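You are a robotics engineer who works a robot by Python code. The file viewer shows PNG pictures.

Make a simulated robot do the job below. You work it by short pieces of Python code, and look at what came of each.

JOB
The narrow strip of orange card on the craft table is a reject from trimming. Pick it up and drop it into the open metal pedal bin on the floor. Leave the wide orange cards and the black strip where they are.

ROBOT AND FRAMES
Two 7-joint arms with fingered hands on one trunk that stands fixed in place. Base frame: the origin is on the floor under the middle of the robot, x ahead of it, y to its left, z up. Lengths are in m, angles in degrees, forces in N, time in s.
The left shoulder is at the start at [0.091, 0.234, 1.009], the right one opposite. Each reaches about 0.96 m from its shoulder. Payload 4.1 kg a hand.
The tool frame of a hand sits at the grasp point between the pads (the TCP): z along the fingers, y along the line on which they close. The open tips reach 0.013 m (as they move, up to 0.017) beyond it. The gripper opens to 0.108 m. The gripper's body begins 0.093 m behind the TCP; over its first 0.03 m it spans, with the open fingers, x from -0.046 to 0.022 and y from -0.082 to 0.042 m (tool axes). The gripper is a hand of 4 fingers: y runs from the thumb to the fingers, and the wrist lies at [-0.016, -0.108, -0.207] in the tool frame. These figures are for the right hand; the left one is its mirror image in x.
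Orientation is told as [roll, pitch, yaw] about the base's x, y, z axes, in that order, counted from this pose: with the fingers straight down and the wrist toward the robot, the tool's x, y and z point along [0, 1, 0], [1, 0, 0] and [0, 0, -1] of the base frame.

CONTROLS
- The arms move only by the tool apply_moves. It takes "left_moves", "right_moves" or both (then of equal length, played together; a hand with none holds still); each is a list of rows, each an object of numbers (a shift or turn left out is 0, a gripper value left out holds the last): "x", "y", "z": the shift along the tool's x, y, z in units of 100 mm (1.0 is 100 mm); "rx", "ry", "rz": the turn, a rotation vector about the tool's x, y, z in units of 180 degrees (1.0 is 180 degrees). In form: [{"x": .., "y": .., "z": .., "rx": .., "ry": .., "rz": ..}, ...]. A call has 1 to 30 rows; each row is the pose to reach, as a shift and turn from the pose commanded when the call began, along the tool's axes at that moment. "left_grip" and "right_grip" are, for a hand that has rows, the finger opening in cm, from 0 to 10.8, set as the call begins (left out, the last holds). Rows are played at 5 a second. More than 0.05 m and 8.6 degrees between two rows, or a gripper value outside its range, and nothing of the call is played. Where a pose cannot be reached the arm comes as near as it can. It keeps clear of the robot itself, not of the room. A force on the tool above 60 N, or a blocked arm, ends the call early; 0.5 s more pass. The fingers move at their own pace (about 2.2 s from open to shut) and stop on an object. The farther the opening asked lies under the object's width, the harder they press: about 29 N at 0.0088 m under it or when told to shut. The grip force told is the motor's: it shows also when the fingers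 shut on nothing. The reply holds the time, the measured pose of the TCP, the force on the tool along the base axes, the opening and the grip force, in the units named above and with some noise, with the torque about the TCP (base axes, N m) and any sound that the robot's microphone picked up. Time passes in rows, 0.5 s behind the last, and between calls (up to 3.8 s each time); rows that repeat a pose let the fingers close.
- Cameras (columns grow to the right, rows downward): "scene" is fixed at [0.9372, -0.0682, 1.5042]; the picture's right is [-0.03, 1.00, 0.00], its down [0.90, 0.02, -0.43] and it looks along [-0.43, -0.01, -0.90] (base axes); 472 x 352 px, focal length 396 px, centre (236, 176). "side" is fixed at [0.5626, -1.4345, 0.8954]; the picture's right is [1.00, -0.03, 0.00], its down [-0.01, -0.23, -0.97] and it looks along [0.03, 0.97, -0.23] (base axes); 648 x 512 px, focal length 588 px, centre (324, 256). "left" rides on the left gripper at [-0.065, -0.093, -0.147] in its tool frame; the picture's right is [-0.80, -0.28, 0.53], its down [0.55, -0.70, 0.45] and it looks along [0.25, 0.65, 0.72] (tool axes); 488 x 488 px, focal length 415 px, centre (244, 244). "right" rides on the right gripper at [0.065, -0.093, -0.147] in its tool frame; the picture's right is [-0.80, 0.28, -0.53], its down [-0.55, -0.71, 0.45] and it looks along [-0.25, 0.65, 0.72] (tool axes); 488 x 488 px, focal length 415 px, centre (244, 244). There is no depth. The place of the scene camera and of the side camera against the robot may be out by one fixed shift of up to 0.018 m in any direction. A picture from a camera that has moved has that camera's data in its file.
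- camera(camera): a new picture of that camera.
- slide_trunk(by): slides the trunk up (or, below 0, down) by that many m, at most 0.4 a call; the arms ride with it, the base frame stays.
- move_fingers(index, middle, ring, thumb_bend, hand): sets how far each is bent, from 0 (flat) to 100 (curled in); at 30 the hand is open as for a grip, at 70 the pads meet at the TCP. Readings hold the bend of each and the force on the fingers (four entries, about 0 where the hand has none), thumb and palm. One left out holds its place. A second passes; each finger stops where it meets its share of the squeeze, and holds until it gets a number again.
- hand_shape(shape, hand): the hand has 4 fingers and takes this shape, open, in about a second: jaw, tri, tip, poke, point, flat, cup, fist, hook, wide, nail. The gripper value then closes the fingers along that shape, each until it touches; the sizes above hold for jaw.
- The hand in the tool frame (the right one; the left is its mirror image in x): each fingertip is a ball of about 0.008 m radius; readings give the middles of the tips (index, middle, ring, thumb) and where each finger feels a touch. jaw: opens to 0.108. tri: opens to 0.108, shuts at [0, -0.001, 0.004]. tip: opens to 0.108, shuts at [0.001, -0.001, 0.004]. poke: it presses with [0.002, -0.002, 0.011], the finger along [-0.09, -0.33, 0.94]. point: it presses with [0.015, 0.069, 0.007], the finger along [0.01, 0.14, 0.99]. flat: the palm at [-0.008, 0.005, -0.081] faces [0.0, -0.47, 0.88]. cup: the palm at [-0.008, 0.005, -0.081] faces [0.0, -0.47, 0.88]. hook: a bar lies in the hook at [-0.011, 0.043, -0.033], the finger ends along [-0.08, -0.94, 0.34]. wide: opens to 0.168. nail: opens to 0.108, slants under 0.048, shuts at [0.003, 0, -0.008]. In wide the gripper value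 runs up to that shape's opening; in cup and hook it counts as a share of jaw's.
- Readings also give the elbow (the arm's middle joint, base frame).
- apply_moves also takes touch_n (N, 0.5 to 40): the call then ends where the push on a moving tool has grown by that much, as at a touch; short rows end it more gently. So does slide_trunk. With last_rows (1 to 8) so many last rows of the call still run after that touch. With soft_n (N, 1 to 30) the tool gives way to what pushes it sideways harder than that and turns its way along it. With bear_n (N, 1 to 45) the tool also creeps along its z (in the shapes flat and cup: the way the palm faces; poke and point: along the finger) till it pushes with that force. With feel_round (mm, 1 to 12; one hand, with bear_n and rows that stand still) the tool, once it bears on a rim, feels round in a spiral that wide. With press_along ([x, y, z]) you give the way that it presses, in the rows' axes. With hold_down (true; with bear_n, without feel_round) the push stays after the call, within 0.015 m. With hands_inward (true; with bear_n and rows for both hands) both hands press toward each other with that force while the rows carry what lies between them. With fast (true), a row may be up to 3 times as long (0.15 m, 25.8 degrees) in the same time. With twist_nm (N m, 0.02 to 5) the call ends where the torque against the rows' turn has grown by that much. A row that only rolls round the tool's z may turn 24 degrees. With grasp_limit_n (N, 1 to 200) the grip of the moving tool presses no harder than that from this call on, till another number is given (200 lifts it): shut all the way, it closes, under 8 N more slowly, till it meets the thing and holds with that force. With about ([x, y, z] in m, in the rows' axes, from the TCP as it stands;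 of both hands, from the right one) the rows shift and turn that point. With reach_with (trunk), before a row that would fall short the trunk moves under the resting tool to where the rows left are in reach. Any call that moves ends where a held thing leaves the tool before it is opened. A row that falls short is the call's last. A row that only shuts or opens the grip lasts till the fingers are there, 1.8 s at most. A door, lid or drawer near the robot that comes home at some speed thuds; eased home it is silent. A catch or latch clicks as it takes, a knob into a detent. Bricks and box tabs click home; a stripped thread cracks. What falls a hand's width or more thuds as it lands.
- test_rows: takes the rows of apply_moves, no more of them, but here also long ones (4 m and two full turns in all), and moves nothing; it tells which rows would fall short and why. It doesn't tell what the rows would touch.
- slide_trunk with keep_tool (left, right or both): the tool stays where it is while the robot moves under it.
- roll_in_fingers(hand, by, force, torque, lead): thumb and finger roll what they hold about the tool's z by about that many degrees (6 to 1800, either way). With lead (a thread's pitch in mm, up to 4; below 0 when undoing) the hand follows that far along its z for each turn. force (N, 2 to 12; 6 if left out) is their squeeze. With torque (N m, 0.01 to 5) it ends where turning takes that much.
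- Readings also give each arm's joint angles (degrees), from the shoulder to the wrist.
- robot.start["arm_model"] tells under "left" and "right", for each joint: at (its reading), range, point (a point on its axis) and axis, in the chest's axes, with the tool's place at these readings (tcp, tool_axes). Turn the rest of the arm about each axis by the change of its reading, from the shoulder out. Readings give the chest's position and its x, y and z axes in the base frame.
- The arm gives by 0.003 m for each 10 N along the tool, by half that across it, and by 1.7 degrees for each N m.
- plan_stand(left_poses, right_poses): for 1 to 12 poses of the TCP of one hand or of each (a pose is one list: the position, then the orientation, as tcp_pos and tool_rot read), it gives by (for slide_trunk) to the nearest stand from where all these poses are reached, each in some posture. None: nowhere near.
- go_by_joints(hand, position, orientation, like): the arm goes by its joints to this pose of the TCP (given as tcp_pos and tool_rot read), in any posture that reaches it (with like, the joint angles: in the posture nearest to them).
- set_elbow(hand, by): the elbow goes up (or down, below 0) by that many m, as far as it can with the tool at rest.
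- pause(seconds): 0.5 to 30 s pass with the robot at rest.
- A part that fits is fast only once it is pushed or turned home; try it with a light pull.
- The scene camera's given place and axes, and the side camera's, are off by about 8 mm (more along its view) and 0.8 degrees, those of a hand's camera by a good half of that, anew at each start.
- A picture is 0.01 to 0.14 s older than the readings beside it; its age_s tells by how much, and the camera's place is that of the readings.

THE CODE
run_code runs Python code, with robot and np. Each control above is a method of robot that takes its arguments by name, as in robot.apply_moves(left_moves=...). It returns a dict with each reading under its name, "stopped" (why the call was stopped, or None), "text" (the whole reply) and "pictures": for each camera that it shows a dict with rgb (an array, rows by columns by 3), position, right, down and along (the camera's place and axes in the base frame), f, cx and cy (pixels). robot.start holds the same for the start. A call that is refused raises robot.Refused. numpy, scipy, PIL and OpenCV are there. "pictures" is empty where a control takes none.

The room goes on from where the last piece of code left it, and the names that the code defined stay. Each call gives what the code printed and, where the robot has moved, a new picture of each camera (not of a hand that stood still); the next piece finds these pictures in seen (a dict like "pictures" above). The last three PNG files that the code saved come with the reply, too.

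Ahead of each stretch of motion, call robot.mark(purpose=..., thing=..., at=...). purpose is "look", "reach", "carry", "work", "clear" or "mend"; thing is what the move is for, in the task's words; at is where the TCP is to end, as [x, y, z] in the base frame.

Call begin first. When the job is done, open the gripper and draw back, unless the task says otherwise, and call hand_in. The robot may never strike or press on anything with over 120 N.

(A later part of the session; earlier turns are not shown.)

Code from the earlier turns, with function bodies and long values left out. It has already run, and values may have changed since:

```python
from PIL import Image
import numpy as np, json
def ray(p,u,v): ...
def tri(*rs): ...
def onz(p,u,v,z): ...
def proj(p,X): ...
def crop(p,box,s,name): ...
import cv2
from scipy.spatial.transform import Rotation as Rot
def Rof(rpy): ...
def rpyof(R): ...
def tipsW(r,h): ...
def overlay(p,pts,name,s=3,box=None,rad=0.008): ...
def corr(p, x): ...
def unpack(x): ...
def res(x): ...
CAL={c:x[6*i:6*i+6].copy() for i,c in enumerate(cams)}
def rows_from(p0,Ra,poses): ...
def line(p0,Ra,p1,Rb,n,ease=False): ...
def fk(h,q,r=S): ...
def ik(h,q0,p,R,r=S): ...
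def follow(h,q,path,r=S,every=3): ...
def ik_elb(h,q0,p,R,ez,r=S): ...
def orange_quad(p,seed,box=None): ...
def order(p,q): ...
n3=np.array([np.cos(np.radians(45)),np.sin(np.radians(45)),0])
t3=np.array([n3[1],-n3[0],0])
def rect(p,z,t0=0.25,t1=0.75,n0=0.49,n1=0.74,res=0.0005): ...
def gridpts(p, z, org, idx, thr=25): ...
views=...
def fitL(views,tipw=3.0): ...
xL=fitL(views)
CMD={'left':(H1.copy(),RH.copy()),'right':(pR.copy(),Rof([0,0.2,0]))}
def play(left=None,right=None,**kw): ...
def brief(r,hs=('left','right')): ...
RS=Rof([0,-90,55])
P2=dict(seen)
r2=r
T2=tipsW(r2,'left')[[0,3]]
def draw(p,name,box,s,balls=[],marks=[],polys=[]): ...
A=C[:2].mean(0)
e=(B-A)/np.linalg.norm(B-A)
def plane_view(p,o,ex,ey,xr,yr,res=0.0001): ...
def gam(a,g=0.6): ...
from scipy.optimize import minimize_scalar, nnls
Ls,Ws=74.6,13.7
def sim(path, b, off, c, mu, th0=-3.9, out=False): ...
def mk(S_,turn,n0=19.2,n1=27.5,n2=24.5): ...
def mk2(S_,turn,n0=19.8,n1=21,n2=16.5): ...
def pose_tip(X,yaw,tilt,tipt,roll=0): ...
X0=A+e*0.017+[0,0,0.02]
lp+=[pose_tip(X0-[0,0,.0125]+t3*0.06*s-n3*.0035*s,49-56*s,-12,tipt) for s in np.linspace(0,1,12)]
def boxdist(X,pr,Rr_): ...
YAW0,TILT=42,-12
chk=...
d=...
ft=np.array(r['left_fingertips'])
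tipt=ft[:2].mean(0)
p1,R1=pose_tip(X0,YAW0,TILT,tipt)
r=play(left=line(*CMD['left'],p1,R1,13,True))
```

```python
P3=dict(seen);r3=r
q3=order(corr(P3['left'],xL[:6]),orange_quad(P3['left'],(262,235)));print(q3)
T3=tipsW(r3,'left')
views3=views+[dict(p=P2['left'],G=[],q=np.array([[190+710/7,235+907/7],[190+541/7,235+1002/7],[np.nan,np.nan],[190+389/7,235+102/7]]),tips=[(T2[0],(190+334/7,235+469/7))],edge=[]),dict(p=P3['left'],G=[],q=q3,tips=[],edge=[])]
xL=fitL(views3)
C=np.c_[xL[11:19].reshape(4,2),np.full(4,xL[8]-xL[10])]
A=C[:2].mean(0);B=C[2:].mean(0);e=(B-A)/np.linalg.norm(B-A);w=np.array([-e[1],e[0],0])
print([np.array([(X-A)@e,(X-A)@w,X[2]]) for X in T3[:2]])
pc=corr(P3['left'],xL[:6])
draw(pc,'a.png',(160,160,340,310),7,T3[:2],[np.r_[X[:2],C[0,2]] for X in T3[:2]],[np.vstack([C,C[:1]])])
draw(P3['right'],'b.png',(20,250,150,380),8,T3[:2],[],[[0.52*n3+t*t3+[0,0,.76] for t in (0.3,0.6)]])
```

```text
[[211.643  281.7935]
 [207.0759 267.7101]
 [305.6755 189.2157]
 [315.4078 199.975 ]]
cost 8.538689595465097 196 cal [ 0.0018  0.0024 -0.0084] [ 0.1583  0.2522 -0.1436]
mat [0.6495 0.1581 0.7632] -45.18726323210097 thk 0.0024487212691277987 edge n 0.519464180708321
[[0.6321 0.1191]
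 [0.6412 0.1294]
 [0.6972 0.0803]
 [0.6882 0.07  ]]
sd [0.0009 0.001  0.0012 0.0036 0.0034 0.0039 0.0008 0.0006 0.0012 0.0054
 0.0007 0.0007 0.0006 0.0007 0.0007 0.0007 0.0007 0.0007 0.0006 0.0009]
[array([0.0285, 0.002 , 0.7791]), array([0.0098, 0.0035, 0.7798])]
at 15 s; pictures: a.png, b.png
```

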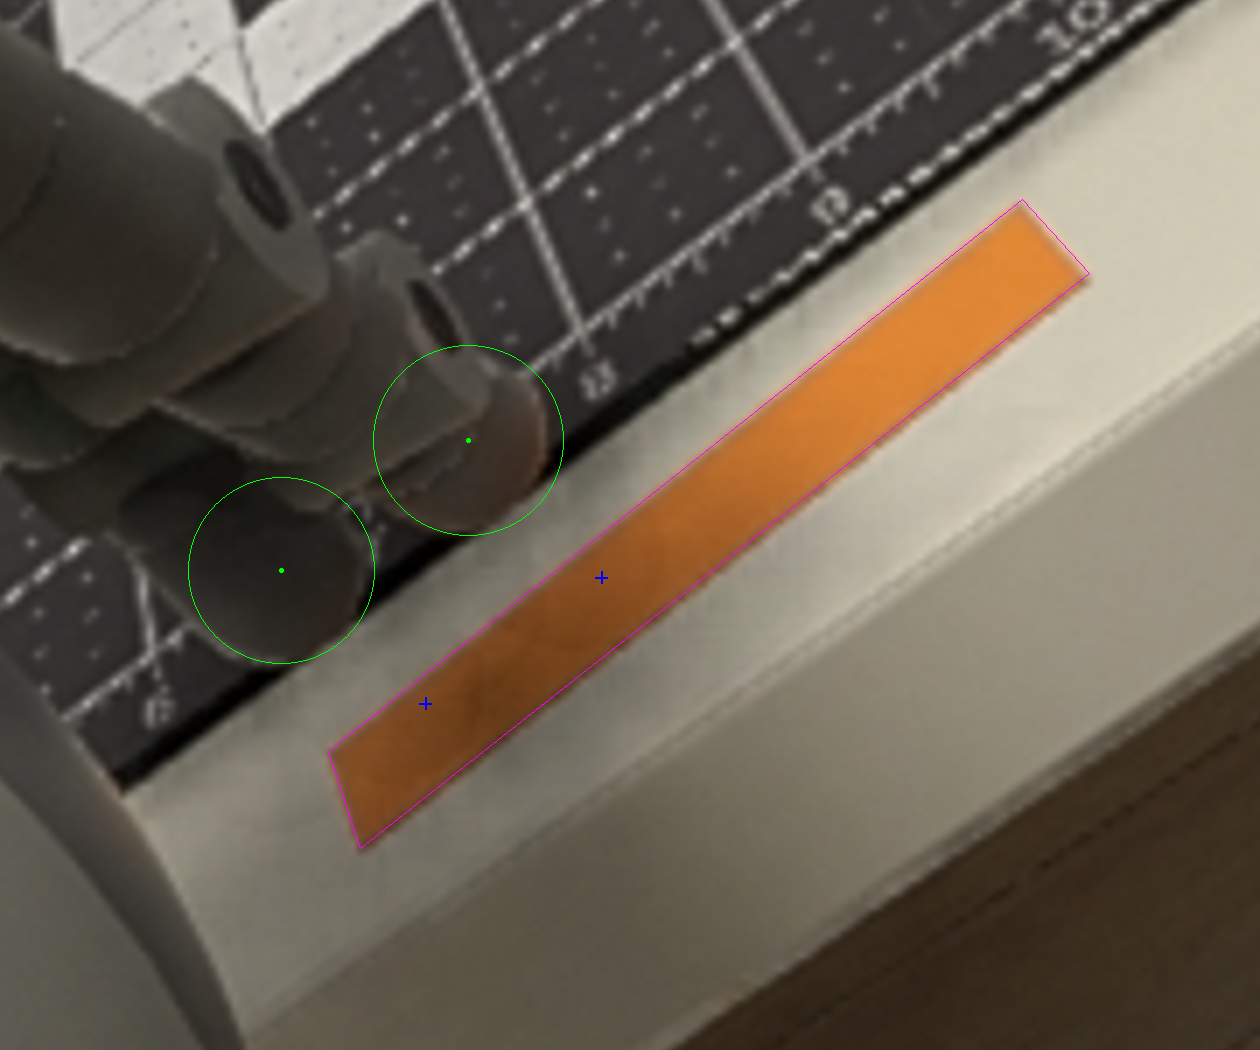

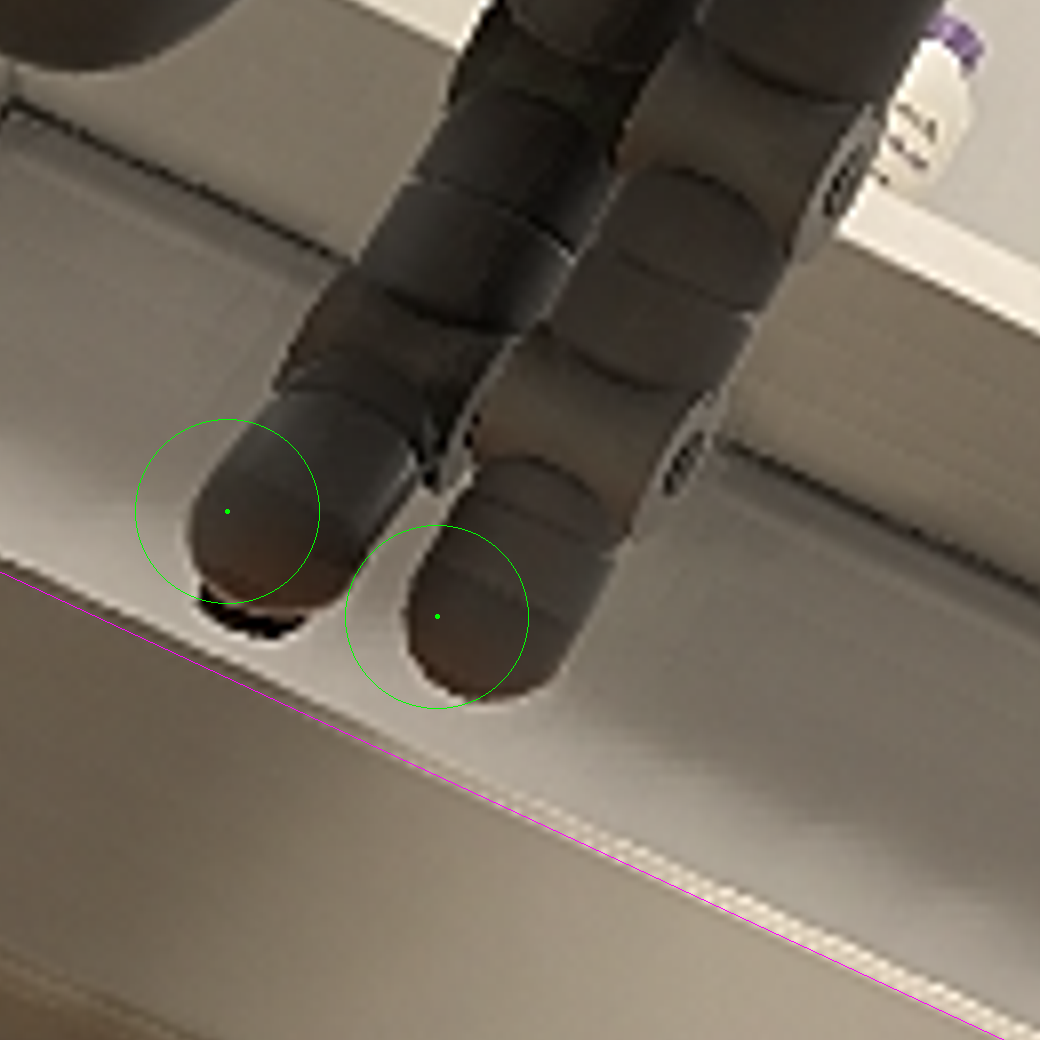

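```python
ft=np.array(r3['left_fingertips']);tipt=ft[:2].mean(0)
pc0,Rc0=CMD['left'];Xc=pc0+Rc0@tipt;Xm=T3[:2].mean(0);print('cmd',Xc,'meas',Xm)
ROLL=4
Xd=A+e*0.0175+w*(-0.001);Xd=Xd+(Xc-Xm)*0.5;Xd[2]=Xc[2]
zs=[0.003,0.006,0.008,0.010,0.0115,0.013,0.0145]
lp=[]
for i,dz in enumerate(zs):
    s=min(1,(i+1)/3);lp.append(pose_tip(Xc+(Xd-Xc)*s-[0,0,dz],YAW0,TILT,tipt,ROLL*s))
print(robot.test_rows(left_moves=rows_from(*CMD['left'],lp))['text'])
r=play(left=lp,touch_n=2.0);print(r['text'][:1500])
```

```text
cmd [0.6523 0.1136 0.7802] meas [0.6529 0.1137 0.7794]
every row is in reach
left fingertips at the last pose, as now bent (base frame): [[0.655, 0.105, 0.765], [0.643, 0.12, 0.767], [0.574, 0.076, 0.815], [0.554, 0.038, 0.743]]
time: 17.3
left_tcp_pos: [0.6043, 0.0724, 0.7592]
left_tool_rot: [4.0, -12.1, 41.2]
left_force: [-0.2, 0.6, 1.4]
left_ft_torque: [0.04, -0.03, -0.01]
left_gripper_width: 0.1052
left_grasp_force: 0.1
left_shape: tri
left_bend: [30.0, 30.0, 95.0, 31.0]
left_finger forces: [0.2, 0.4, 0.0, 0.1, 0.0, 0.0]
left_fingertips: [[-0.0092, 0.0607, 0.0045], [0.009, 0.061, 0.004], [0.0265, -0.0078, -0.0601], [0.0074, -0.0609, 0.0019]]
left_touch: [-, [0.0045, 0.0632, 0.0141], -, -]
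left_joint angles: [93.1, 33.3, -97.5, 118.2, 60.6, -108.8, 144.6]
left_elbow: [0.467, 0.2993, 1.0532]
right_tcp_pos: [0.6296, -0.0337, 0.7621]
right_tool_rot: [101.4, -89.9, -46.4]
right_force: [-0.2, 0.2, 0.5]
right_ft_torque: [0.0, 0.01, -0.01]
right_gripper_width: 0.0318
right_grasp_force: 0.1
right_shape: tip
right_bend: [59.0, 93.0, 95.0, 58.0]
right_finger forces: [0.0, 0.1, 0.1, 0.1, 0.1, 0.0]
right_fingertips: [[0.0004, 0.022, 0.0031], [-0.0098, -0.0042, -0.0509], [-0.0268, -0.0078, -0.0602], [-0.0012, -0.0237, 0.003]]
right_joint angles: [29.4, 36.8, -42.0, 83.9, -153.7, -46.2, -153.9]
right_elbow: [0.28, -0.4332, 0.7345]
left joints allow a turn about the tool's z of: [110.0, -30.0]
trunk travel left (down, up): [-0.5, 0.44]
chest position: [0.0031, -0.0018, 0.994]
chest axes: [[1.0, 0.0, -0.0041], [0.0, 1.0, 0.0008], [0.0041, -0.0008, 1.0]]
stopped in row 7 (left hand): the force on the tool changed by as much as was asked; the commanded pose now lies on the row's line, as far along as the tool got
at 17 s; pictures: scene, right, left, side
```

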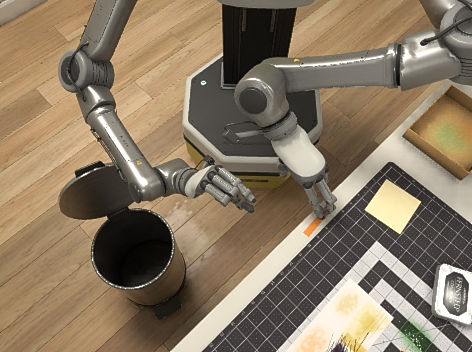

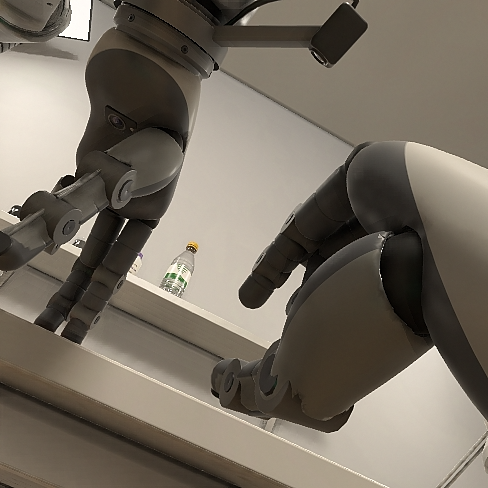

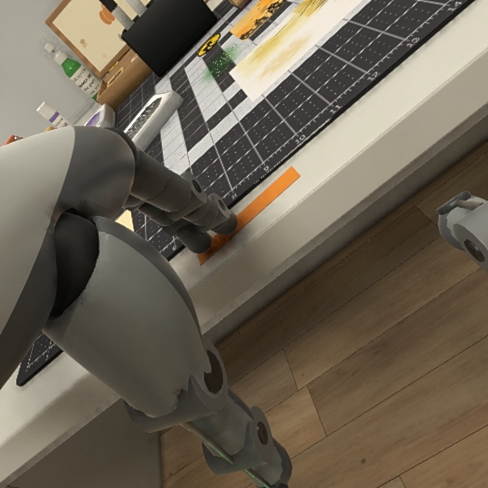

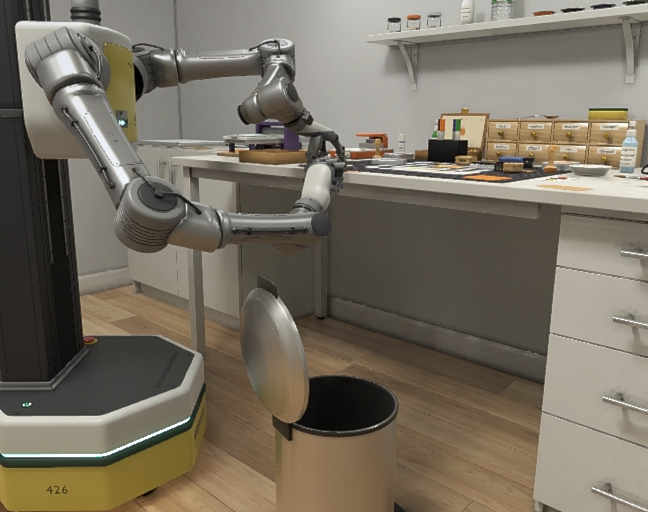

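```python
P4=dict(seen);r4=r
Rc=lp[-1][1];ft=np.array(r4['left_fingertips']);tipt=ft[:2].mean(0)
T4=tipsW(r4,'left');print([np.array([(X-A)@e,(X-A)@w,X[2]]) for X in T4[:2]])
Xs=lp[-1][0]+Rc@tipt;Xs[2]=T4[:2,2].mean();print(Xs,T4[:2].mean(0))
CMD['left']=(Xs-Rc@tipt,Rc)
nS=Xs@n3-0.5195;print('n',nS)
def sweep(s,roll=6):
    dn=np.interp(s,[0,.35,1],[nS,0.0205,0.0165])-nS
    return pose_tip(Xs+t3*0.05*s+n3*dn,YAW0-56*s,TILT,tipt,roll)
lp=[sweep(0,5),sweep(0,6),sweep(0,6)]+[sweep(s) for s in np.linspace(0.05,0.5,10)]
down=(Rc.T@np.array([0,0,-1.])).tolist()
robot.mark(purpose="work",thing="narrow strip of orange card",at=[float(v) for v in sweep(1)[0]])
r=play(left=lp,bear_n=3.5,press_along=down,hold_down=True);print(r['text'][:700]);print(r['text'][-500:])
```

```text
[array([ 0.0265, -0.0016,  0.7669]), array([0.0086, 0.0007, 0.7687])]
[0.6493 0.112  0.7678] [0.6496 0.1123 0.7678]
n 0.018854215068879077
time: 20.3
left_tcp_pos: [0.6081, 0.0821, 0.7589]
left_tool_rot: [6.4, -12.5, 12.6]
left_force: [-1.4, 0.8, 2.8]
left_still pressing with: 3.5
left_ft_torque: [0.01, -0.17, 0.08]
left_gripper_width: 0.1053
left_grasp_force: 0.0
left_shape: tri
left_bend: [30.0, 30.0, 95.0, 31.0]
left_finger forces: [1.3, 1.4, 0.0, 0.0, 0.0, 0.0]
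left_fingertips: [[-0.0092, 0.0607, 0.0045], [0.009, 0.061, 0.004], [0.0265, -0.0078, -0.0601], [0.0074, -0.0609, 0.0019]]
left_touch: [[-0.01, 0.0593, 0.01], [0.0037, 0.0642, 0.0124], -, -]
left_joint angles: [92.8, 42.7, -104.1, 126.9, 40.0, -93.0, 124.0]
left_elbow: [0.4487, 0.3582, 1.0662]
right_tcp_pos: [0.6296, -0.0333, 0.762]
right_tool_rot: [82.2, -89.8, -27.
es: [0.0, 0.0, 0.0, 0.0, 0.1, 0.1]
right_fingertips: [[0.0004, 0.022, 0.0031], [-0.0098, -0.0042, -0.0509], [-0.0268, -0.0078, -0.0602], [-0.0012, -0.0237, 0.003]]
right_joint angles: [29.4, 36.8, -42.0, 83.8, -153.7, -46.3, -153.8]
right_elbow: [0.28, -0.4332, 0.7345]
left joints allow a turn about the tool's z of: [90.0, -60.0]
trunk travel left (down, up): [-0.5, 0.44]
chest position: [0.0028, -0.0013, 0.994]
chest axes: [[1.0, -0.0001, -0.0038], [0.0001, 1.0, 0.0003], [0.0038, -0.0003, 1.0]]
at 20 s; pictures: scene, right, left, side
```

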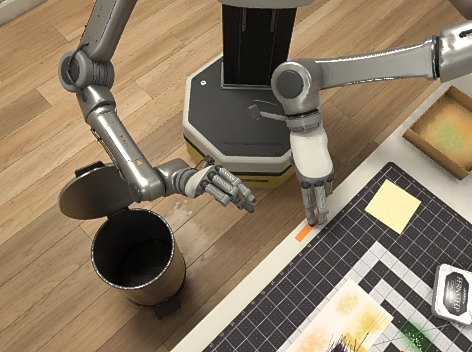

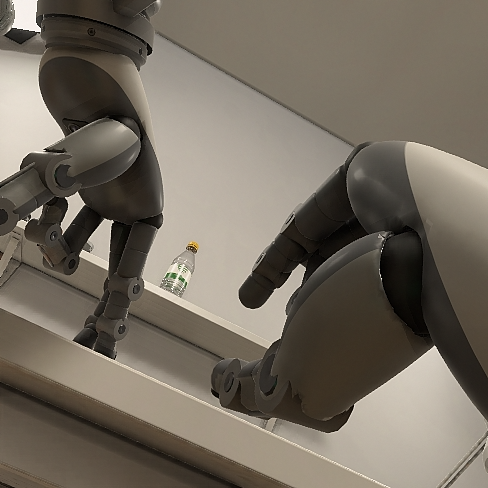

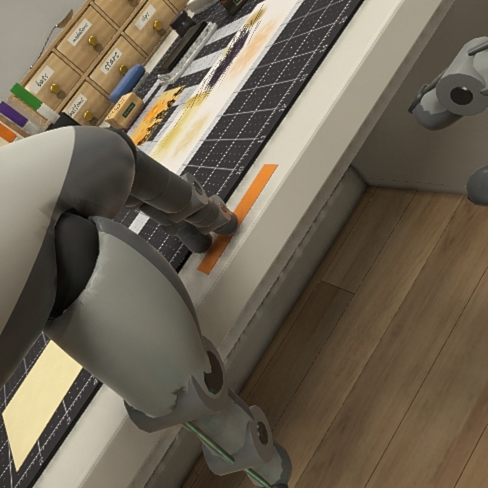

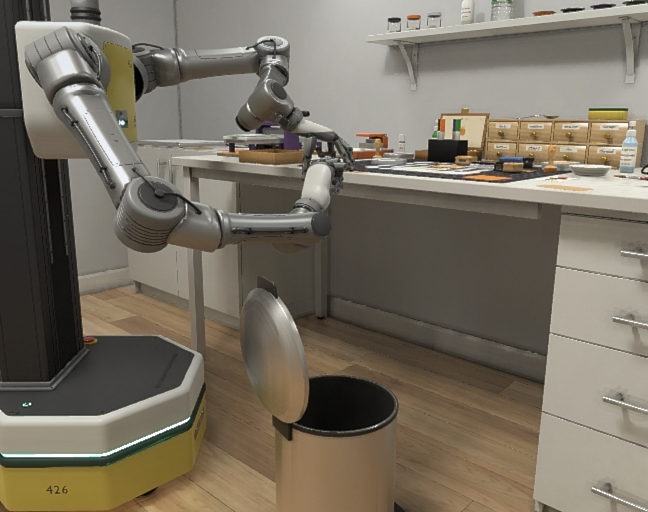

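```python
P5=dict(seen);r5=r
ZT=0.7603;NE=0.5195
def tn(X): return np.array([np.array(X)@t3,np.array(X)@n3-NE])*1000
def topview(p,name=None,t0=0.36,t1=0.54,z=ZT,marks=[],res=0.00015):
    im=rect(p,z,t0,t1,NE-0.05,NE+0.06,res).copy()
    for nn_ in (0,0.0386): cv2.line(im,(0,int((0.06-nn_)/res)),(im.shape[1],int((0.06-nn_)/res)),(255,0,255),1)
    for X in marks:
        a=tn(X)/1000;cv2.drawMarker(im,(int((a[0]-t0)/res),int((0.06-a[1])/res)),(0,255,0),cv2.MARKER_CROSS,14,2)
    if name: Image.fromarray(im).save(name)
    return im
def touchW(r,h='left'):
    return [np.array(r[h+'_tcp_pos'])+Rof(r[h+'_tool_rot'])@np.array(k) for k in r[h+'_touch'] if isinstance(k,(list,tuple)) and len(k)==3]
print(r5['left_touch'])
T5=tipsW(r5,'left');print([tn(X) for X in T5[:2]],T5[:2,2],[(tn(X),X[2]) for X in touchW(r5)])
pc=corr(P5['left'],xL[:6])
topview(pc,'a.png',marks=list(T5[:2]))
topview(corr(P5['scene'],CAL['scene']),'b.png',marks=list(T5[:2]))
crop(P5['left'],(170,140,320,300),7,'c.png')
print([tn(X) for X in C])
```

```text
[[-0.01, 0.0593, 0.01], [0.0037, 0.0642, 0.0124], None, None]
[array([411.6253,  14.9555]), array([396.2654,  24.4026])] [0.7667 0.7692] [(array([411.6908,  14.7191]), np.float64(0.7609444858574161)), (array([402.6325,  26.3534]), np.float64(0.7611674574281642))]
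[array([362.7863,  11.6768]), array([361.9414,  25.3841]), array([436.2419,  30.2589]), array([437.1365,  16.5767])]
at 20 s; pictures: a.png, b.png, c.png
```

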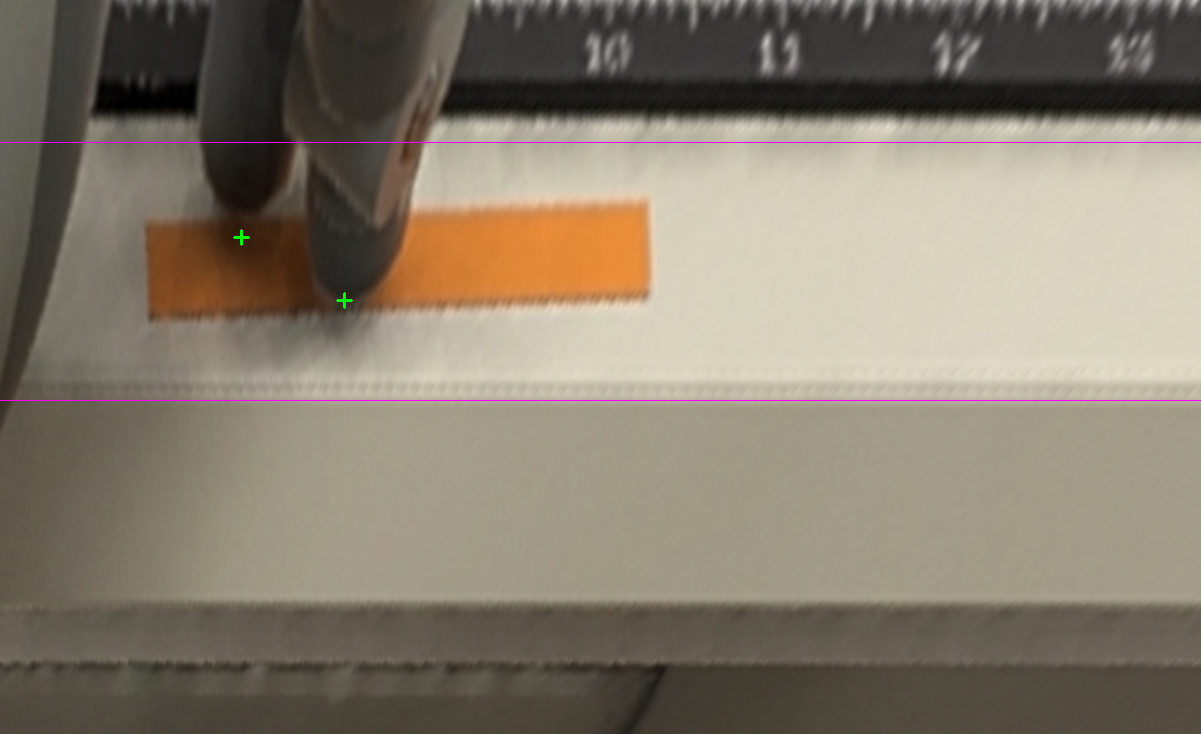

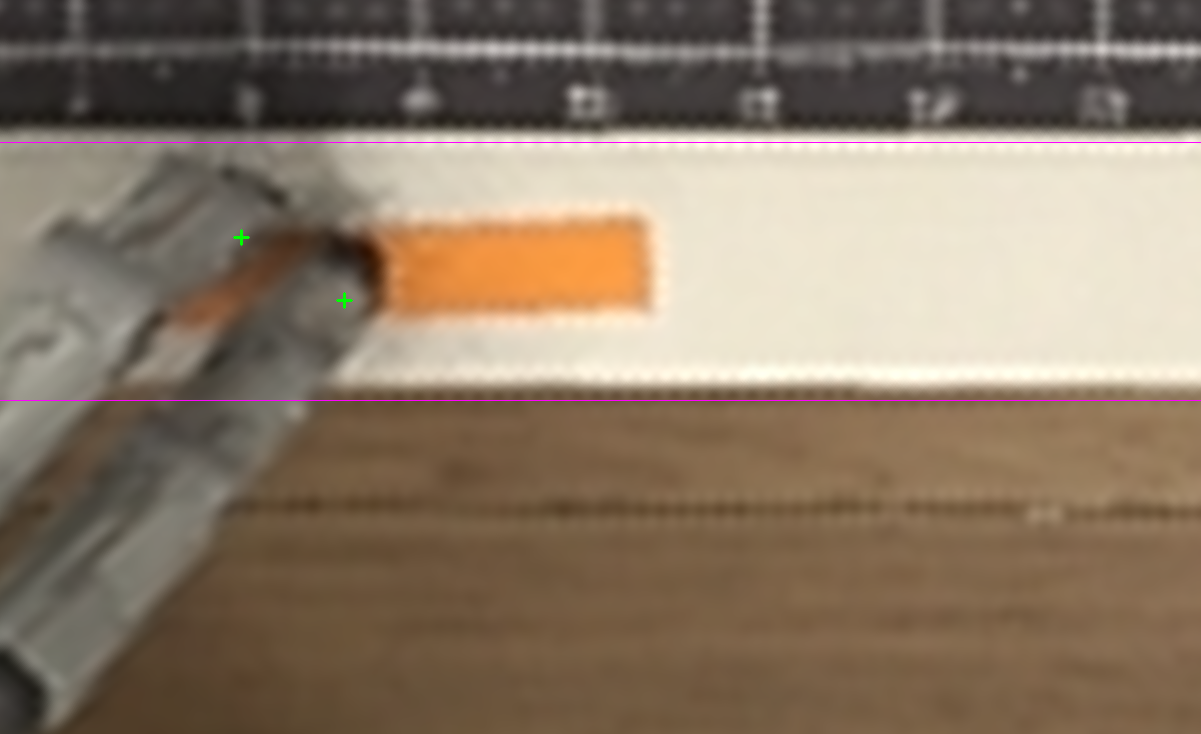

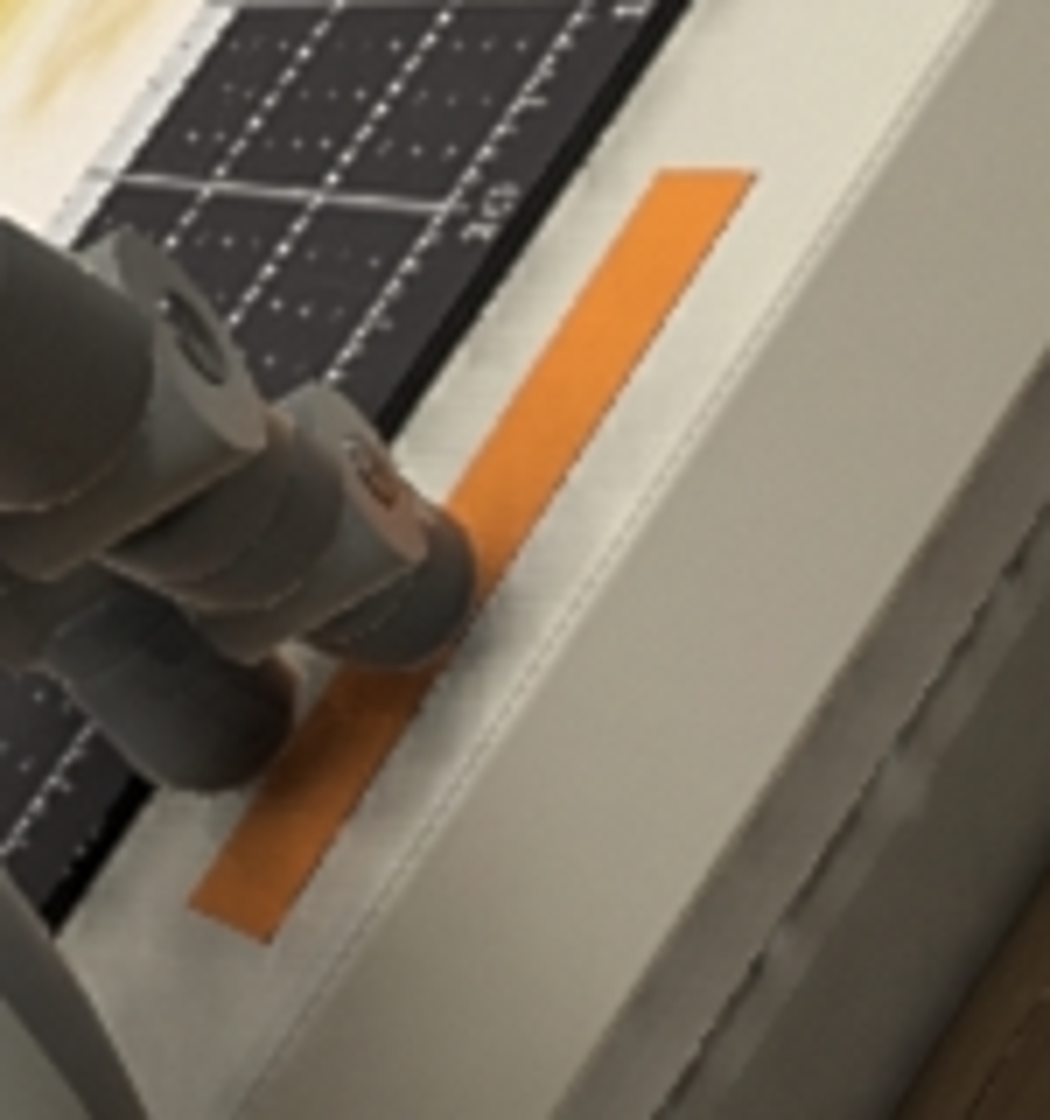

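```python
def fromtn(t,n,z): return t3*t/1000+n3*(n/1000+NE)+np.array([0,0,z])
def mk3(S_,turn,ns):
    s=np.arange(0,S_+.1,1.);n=np.interp(s/S_,np.linspace(0,1,len(ns)),ns);return list(zip(s,n,turn*s/S_))
for S_ in (16,30,44):
    for c,mu in ((18.5,.45),(18.5,.6),(18.5,.7),(12,.6)):
        lg,mx=sim(mk3(S_,45,[20.5,20.5,19,14,6]),24.5,0,c,mu,-2.5);print(S_,c,mu,np.round(lg[[S_//2-1,-1]]),round(mx,1))
pm=np.array(r5['left_tcp_pos']);Rc=lp[-1][1];pcmd=lp[-1][0].copy();print(pm,pcmd);pcmd[2]=pm[2]-0.001
CMD['left']=(pcmd,Rc)
tip2=(np.array([-0.0092,0.0607,0.0045])+np.array([0.028,0.0625,0.]))/2
Xn=fromtn(382.3+24.5,20.0,0.7667+0.016)
for Y in (44,48):
    pe,Re=pose_tip(Xn,Y,TILT,tip2,0)
    path=[(pcmd+[0,0,0.004],Rc),(pcmd+[0,0,0.010],Rc)];path+=line(*path[-1],pe,Re,6,True)
    dn_=[pose_tip(Xn-[0,0,0.016],Y,TILT,tip2,-7)]
    sw=[pose_tip(fromtn(406.8+36*s,np.interp(s,[0,.25,.5,.75,1],[20,20.5,19,14,6]),0.7667),Y-45*s,TILT,tip2,-7) for s in np.linspace(0.1,1,10)]
    d=np.array([[boxdist(p+R@np.array(k),*CMD['right']) for k in ([-.065,-.093,-.147],[0.007,-.061,0.002],[-.025,-.04,-.09],[-.009,.061,.004])] for p,R in path+dn_+sw]);print(Y,d.min(0),d.argmin(0))
    print(robot.test_rows(left_moves=rows_from(*CMD['left'],path+dn_+sw))['text'][:200])
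```

```text
16 18.5 0.45 [20. 42.] 33.8
16 18.5 0.6 [14. 36.] 31.4
16 18.5 0.7 [ 8. 30.] 29.5
16 12 0.6 [ 6. 27.] 29.5
30 18.5 0.45 [20. 42.] 33.8
30 18.5 0.6 [20. 42.] 33.8
30 18.5 0.7 [14. 37.] 31.7
30 12 0.6 [11. 33.] 30.4
44 18.5 0.45 [20. 42.] 33.8
44 18.5 0.6 [20. 42.] 33.8
44 18.5 0.7 [20. 42.] 33.8
44 12 0.6 [17. 39.] 32.5
[0.6081 0.0821 0.7589] [0.6087 0.0812 0.7594]
44 [0.0668 0.0338 0.0222 0.0797] [ 8  8  8 18]
every row is in reach
left fingertips at the last pose, as now bent (base frame): [[0.684, 0.041, 0.766], [0.685, 0.059, 0.764], [0.605, 0.084, 0.809], [0.564, 0.056, 0.741]]
48 [0.0668 0.0255 0.0182 0.0804] [ 8  8  8 18]
every row is in reach
left fingertips at the last pose, as now bent (base frame): [[0.685, 0.041, 0.766], [0.685, 0.059, 0.764], [0.603, 0.078, 0.809], [0.565, 0.047, 0.741]]
at 20 s; pictures: scene, side
```

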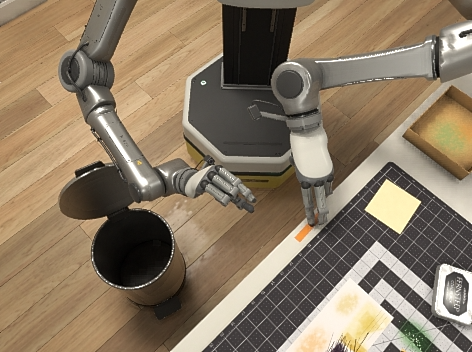

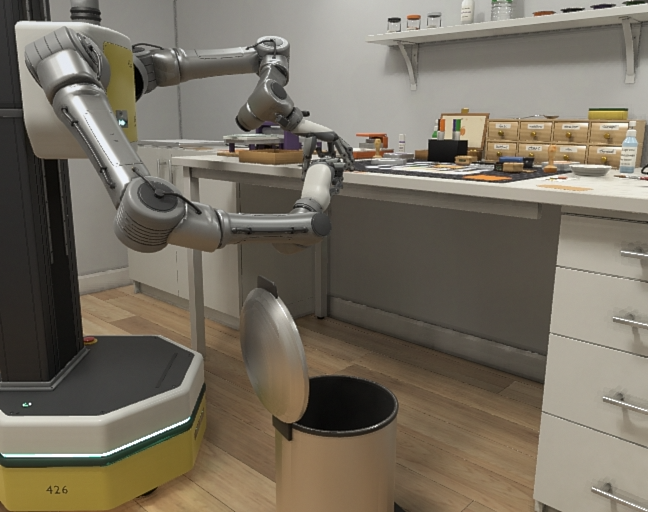

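```python
Y0=48
pe,Re=pose_tip(Xn,Y0,TILT,tip2,0)
path=[(pcmd+[0,0,0.004],Rc),(pcmd+[0,0,0.010],Rc)];path+=line(*path[-1],pe,Re,6,True)
SB=np.array([0.645,-0.052,0.762])
rp=line(*CMD['right'],SB,RS,8,True)
robot.mark(purpose="mend",thing="narrow strip of orange card",at=[float(v) for v in pe-[0,0,0.016]])
r=play(left=path,right=rp);print(r['stopped'],r['left_tcp_pos'],pe,r['left_tool_rot'],r['left_force'],r['left_finger forces'])
assert r['stopped'] is None and tipsW(r,'left')[0,2]>0.779
r=robot.move_fingers(hand='left',middle=10,ring=30);brief(r,('left',));print(r['left_bend'])
```

```text
None [0.6351, 0.0439, 0.7718] [0.6355 0.0424 0.7721] [0.2, -12.1, 48.1] [1.2, -0.1, 1.2] [0.1, 0.1, 0.0, 0.0, 0.1, 0.1]
t 24.4 stopped None
  left tcp_pos [0.6352, 0.0439, 0.7719]
  left tool_rot [0.1, -12.0, 48.1]
  left force [-0.3, 0.0, 0.0]
  left gripper_width 0.1074
  left grasp_force 0.0
  left finger forces [0.0, 0.0, 0.0, 0.0, 0.0, 0.1]
  left fingertips [[-0.0107, 0.0605, 0.0047], [0.011, 0.0988, -0.0062], [0.0283, 0.0057, -0.0294], [0.0074, -0.0609, 0.0019]]
  left joint angles [98.6, 28.6, -99.9, 109.2, 66.9, -104.5, 148.7]
  left elbow [0.4644, 0.2598, 1.0786]
[30.0, 10.0, 78.0, 31.0]
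at 24 s; pictures: scene, right, left, side
```

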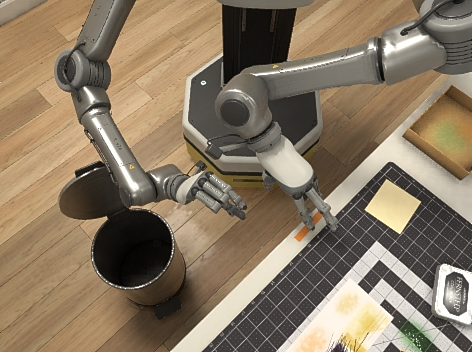

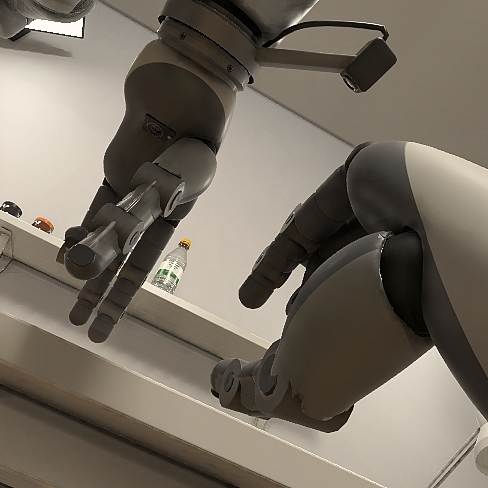

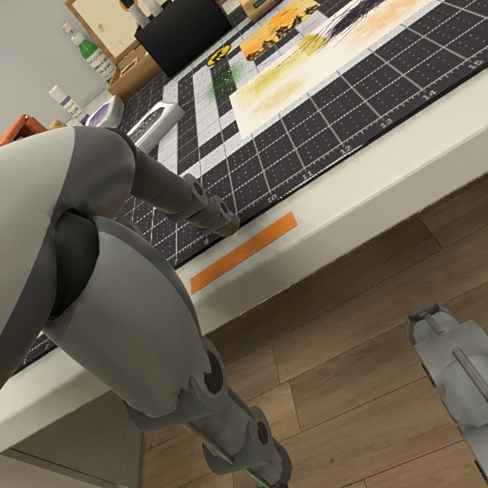

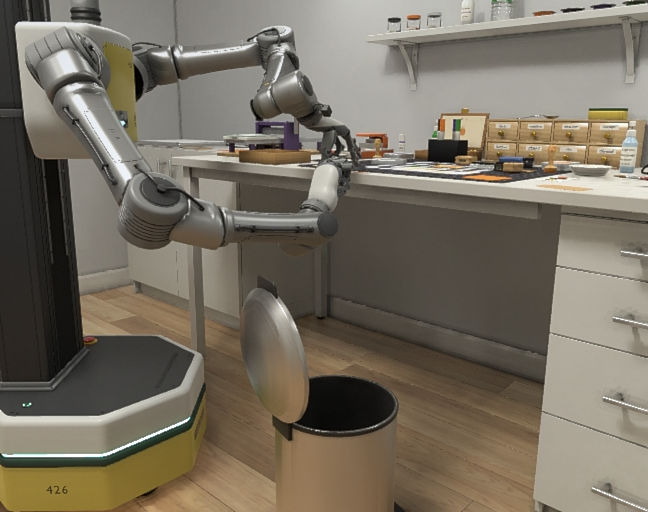

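```python
r=robot.camera(camera='left');print(r['text'][:900])
```

```text
taken
at 24 s; pictures: none, as the robot has not moved
```

```python
r=robot.pause(seconds=0.6);brief(r,('left',));print(r['left_bend'])
```

```text
t 25.0 stopped None
  left tcp_pos [0.6352, 0.0439, 0.7719]
  left tool_rot [0.1, -12.0, 48.1]
  left force [1.0, -0.2, 0.6]
  left gripper_width 0.1074
  left grasp_force 0.0
  left finger forces [0.0, 0.1, 0.0, 0.0, 0.0, 0.0]
  left fingertips [[-0.0107, 0.0605, 0.0047], [0.0107, 0.0996, -0.0084], [0.0282, 0.0258, -0.0161], [0.0074, -0.0609, 0.0019]]
  left joint angles [98.6, 28.6, -99.9, 109.2, 66.9, -104.5, 148.7]
  left elbow [0.4644, 0.2598, 1.0786]
[30.0, 10.0, 65.0, 31.0]
at 25 s; pictures: scene, side
```

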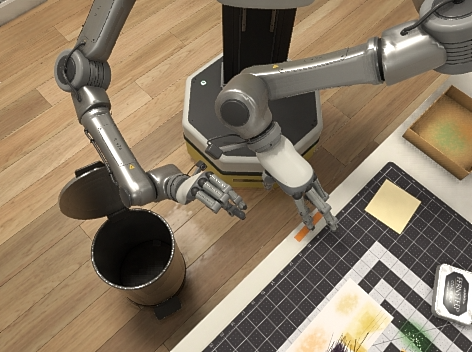

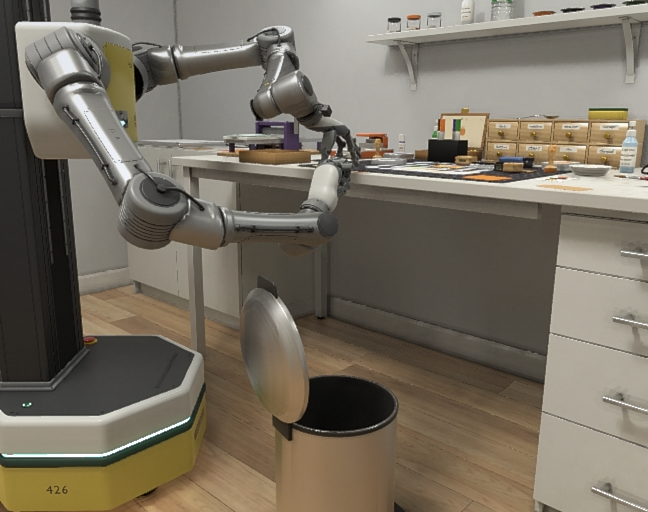

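```python
r=robot.pause(seconds=1.9);brief(r,('left',));print(r['left_bend'])
r6=r;P6={c:robot.camera(camera=c)['pictures'][c] for c in ('left','right','scene')}
pc=corr(P6['left'],xL[:6]);q6=orange_quad(P6['left'],(245,252))
C6=np.array([onz(pc,*uv,ZT+.0003) for uv in q6]);print(sorted([tuple(np.round(tn(X),1)) for X in C6]))
T6=tipsW(r6,'left');print([tn(X) for X in T6[:3]],T6[:3,2])
draw(pc,'a.png',(150,170,330,320),7,T6[[0,2]],[np.r_[X[:2],ZT] for X in T6[[0,2]]])
Image.fromarray(gam(P6['right']['rgb'])).crop((20,210,170,370)).resize((1050,1120),Image.BICUBIC).save('b.png')
```

```text
t 26.9 stopped None
  left tcp_pos [0.6351, 0.0439, 0.7719]
  left tool_rot [0.1, -12.0, 48.1]
  left force [1.0, -0.5, 0.0]
  left gripper_width 0.1078
  left grasp_force 0.0
  left finger forces [0.0, 0.0, 0.1, 0.0, 0.0, 0.0]
  left fingertips [[-0.0107, 0.0605, 0.0047], [0.0107, 0.0996, -0.0084], [0.0286, 0.0537, -0.0002], [0.0074, -0.0609, 0.0019]]
  left joint angles [98.6, 28.6, -99.9, 109.2, 66.9, -104.5, 148.7]
  left elbow [0.4644, 0.2598, 1.0786]
[30.0, 10.0, 36.0, 25.0]
[(np.float64(382.5), np.float64(22.3)), (np.float64(382.9), np.float64(8.3)), (np.float64(456.9), np.float64(25.2)), (np.float64(457.4), np.float64(11.0))]
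[array([425.4643,  21.2747]), array([402.198 ,  55.5808]), array([386.646 ,  11.4766])] [0.7799 0.8008 0.7833]
at 27 s; pictures: scene, side, a.png, b.png
```

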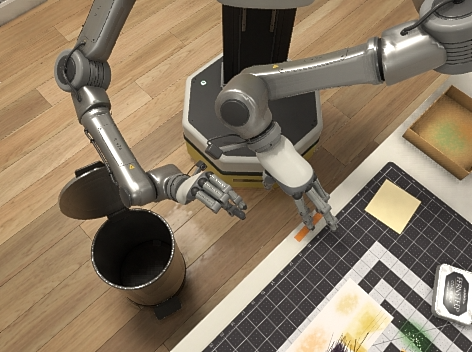

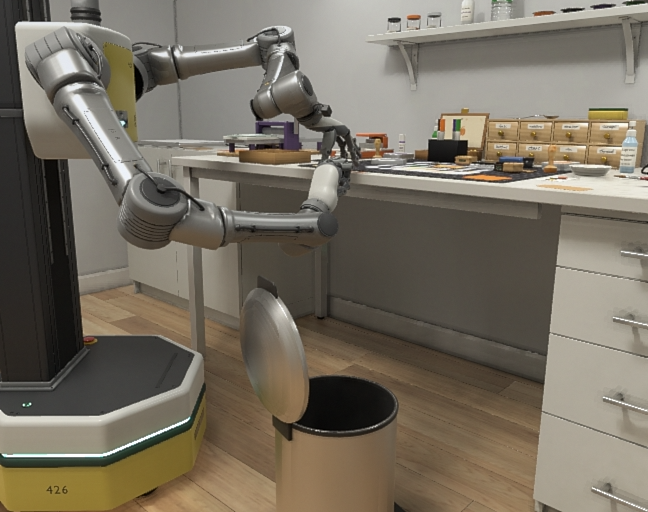

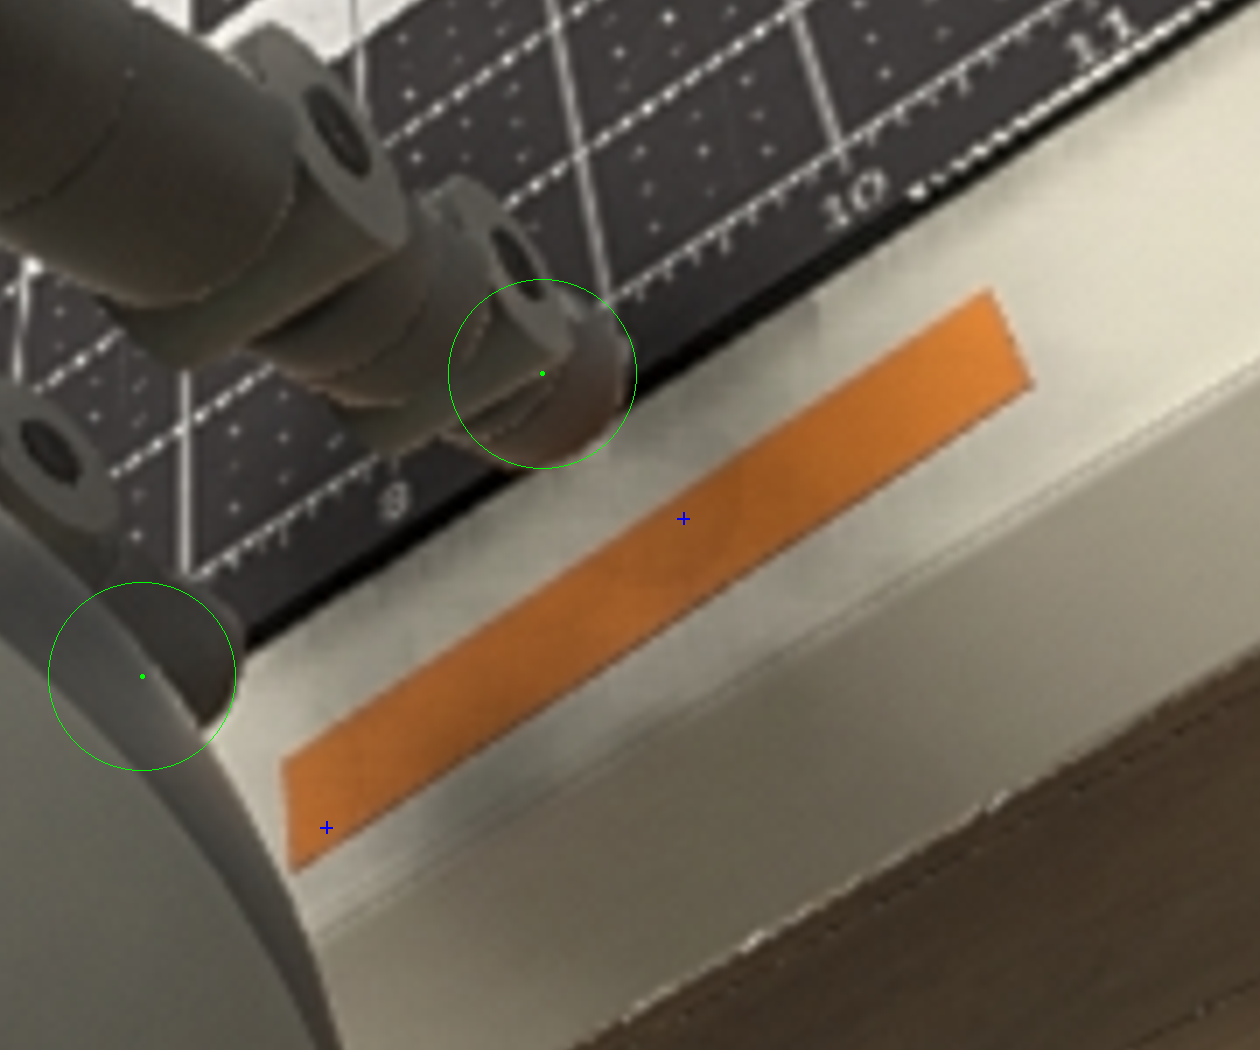

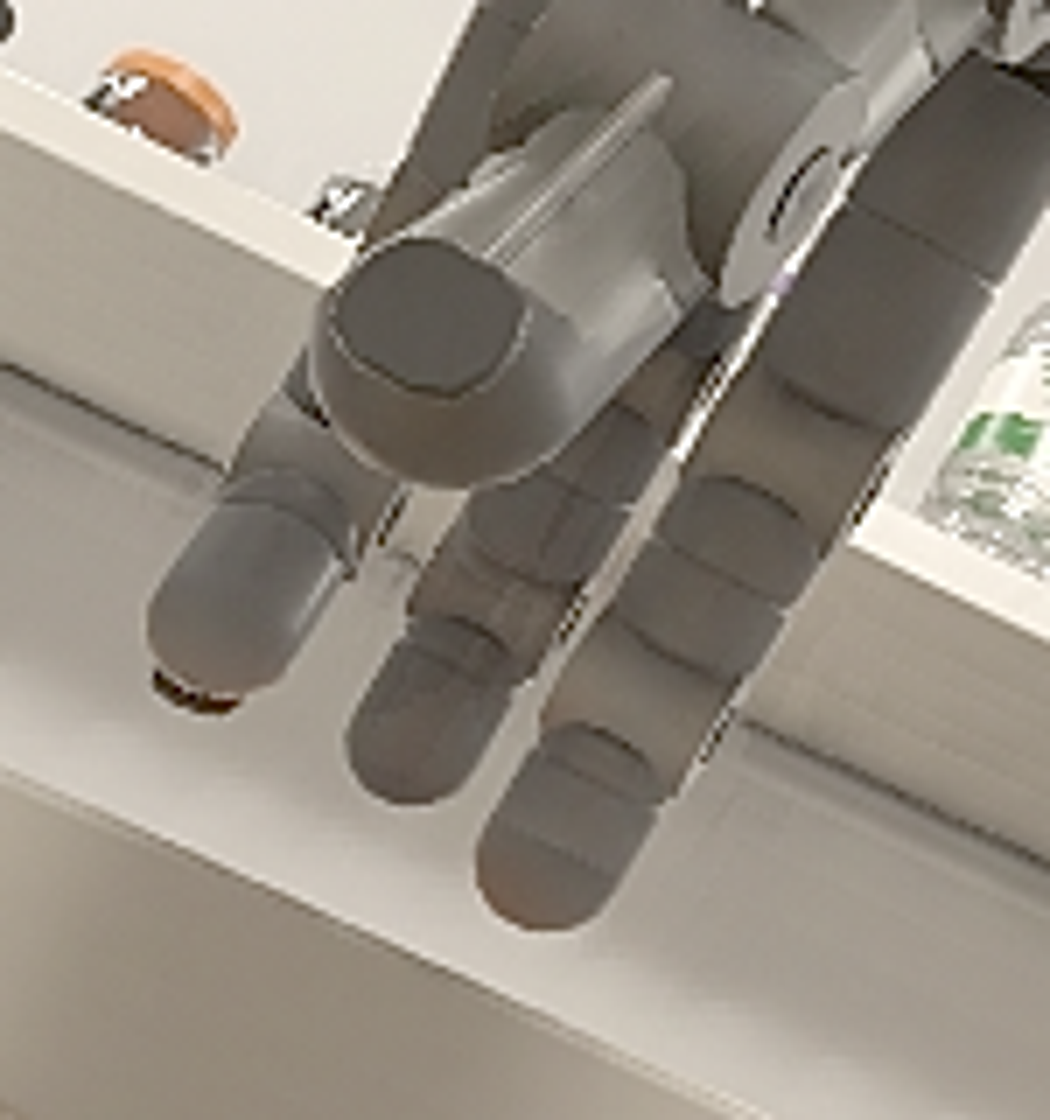

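```python
from scipy.optimize import brentq
iT=np.array([-0.0105,0.0606,0.0046]);gT=np.array([0.0282,0.0625,-0.0001]);tip2=(iT+gT)/2
TILT=-18
ROLL=brentq(lambda ro:(pose_tip([0,0,0],0,TILT,tip2,ro)[1]@(iT-gT))[2],-20,20);print('roll',ROLL)
pc0,Rc0=CMD['left'];Xc=pc0+Rc0@tip2;Xm=np.array(r6['left_tcp_pos'])+Rof(r6['left_tool_rot'])@tip2;print(tn(Xc),tn(Xm),Xc[2],Xm[2])
Xt=fromtn(382.7+25.0,16.7,0.7668)+(Xc-Xm)*0.7
for Y in (46,48,50):
    p_,R_=pose_tip(Xt,Y,TILT,tip2,ROLL);print(Y,tn(p_+R_@iT),tn(p_+R_@gT),[round(boxdist(p_+R_@np.array(k),*CMD['right']),3) for k in ([-.065,-.093,-.147],[0.007,-.061,0.002],[-.025,-.04,-.09])])
Y0=48
lp=[]
for s in (0.25,0.55,0.85,1.0):
    X=Xc+(Xt+[0,0,0.005]-Xc)*s;lp.append(pose_tip(X,Y0,-12+(TILT+12)*s,tip2,ROLL*s))
lp+=[pose_tip(Xt+[0,0,dz],Y0,TILT,tip2,ROLL) for dz in (0.003,0.0015,0,-0.0015,-0.003)]
t=robot.test_rows(left_moves=rows_from(*CMD['left'],lp))['text'];print(t)
assert 'every row is in reach' in t
r=play(left=lp,touch_n=2.0);brief(r,('left',));print(r.get('left_touch'),r['left_bend'])
```

```text
roll -7.444904967260796
[407.3518  19.9799] [405.9196  20.7275] 0.7826896044154592 0.7825112444407095
46 [428.2172  16.34  ] [389.1879  16.0134] [np.float64(0.048), np.float64(0.049), np.float64(0.032)]
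48 [428.1996  17.021 ] [389.2055  15.3325] [np.float64(0.048), np.float64(0.045), np.float64(0.027)]
50 [428.1582  17.7009] [389.2468  14.6526] [np.float64(0.048), np.float64(0.041), np.float64(0.023)]
every row is in reach
left fingertips at the last pose, as now bent (base frame): [[0.681, 0.077, 0.764], [0.686, 0.118, 0.784], [0.648, 0.097, 0.761], [0.595, -0.001, 0.726]]
t 29.3 stopped stopped in row 9 (left hand): the force on the tool changed by as much as was asked; the commanded pose now lies on the row's line, as far along as the tool got
  left tcp_pos [0.636, 0.0388, 0.7514]
  left tool_rot [-7.8, -18.0, 50.3]
  left force [0.5, 0.4, 2.0]
  left gripper_width 0.1083
  left grasp_force 1.1
  left finger forces [0.2, 0.0, 1.7, 0.0, 0.1, 0.1]
  left fingertips [[-0.0104, 0.0605, 0.004], [0.0107, 0.0996, -0.0084], [0.0272, 0.0623, 0.0014], [0.0074, -0.0609, 0.0019]]
  left joint angles [96.6, 26.2, -104.5, 111.6, 58.2, -106.4, 159.3]
  left elbow [0.4749, 0.2489, 1.0584]
[[-0.0091, 0.0578, 0.0111], None, [0.0286, 0.0609, 0.0062], None] [30.0, 10.0, 30.0, 22.0]
at 29 s; pictures: scene, right, left, side
```

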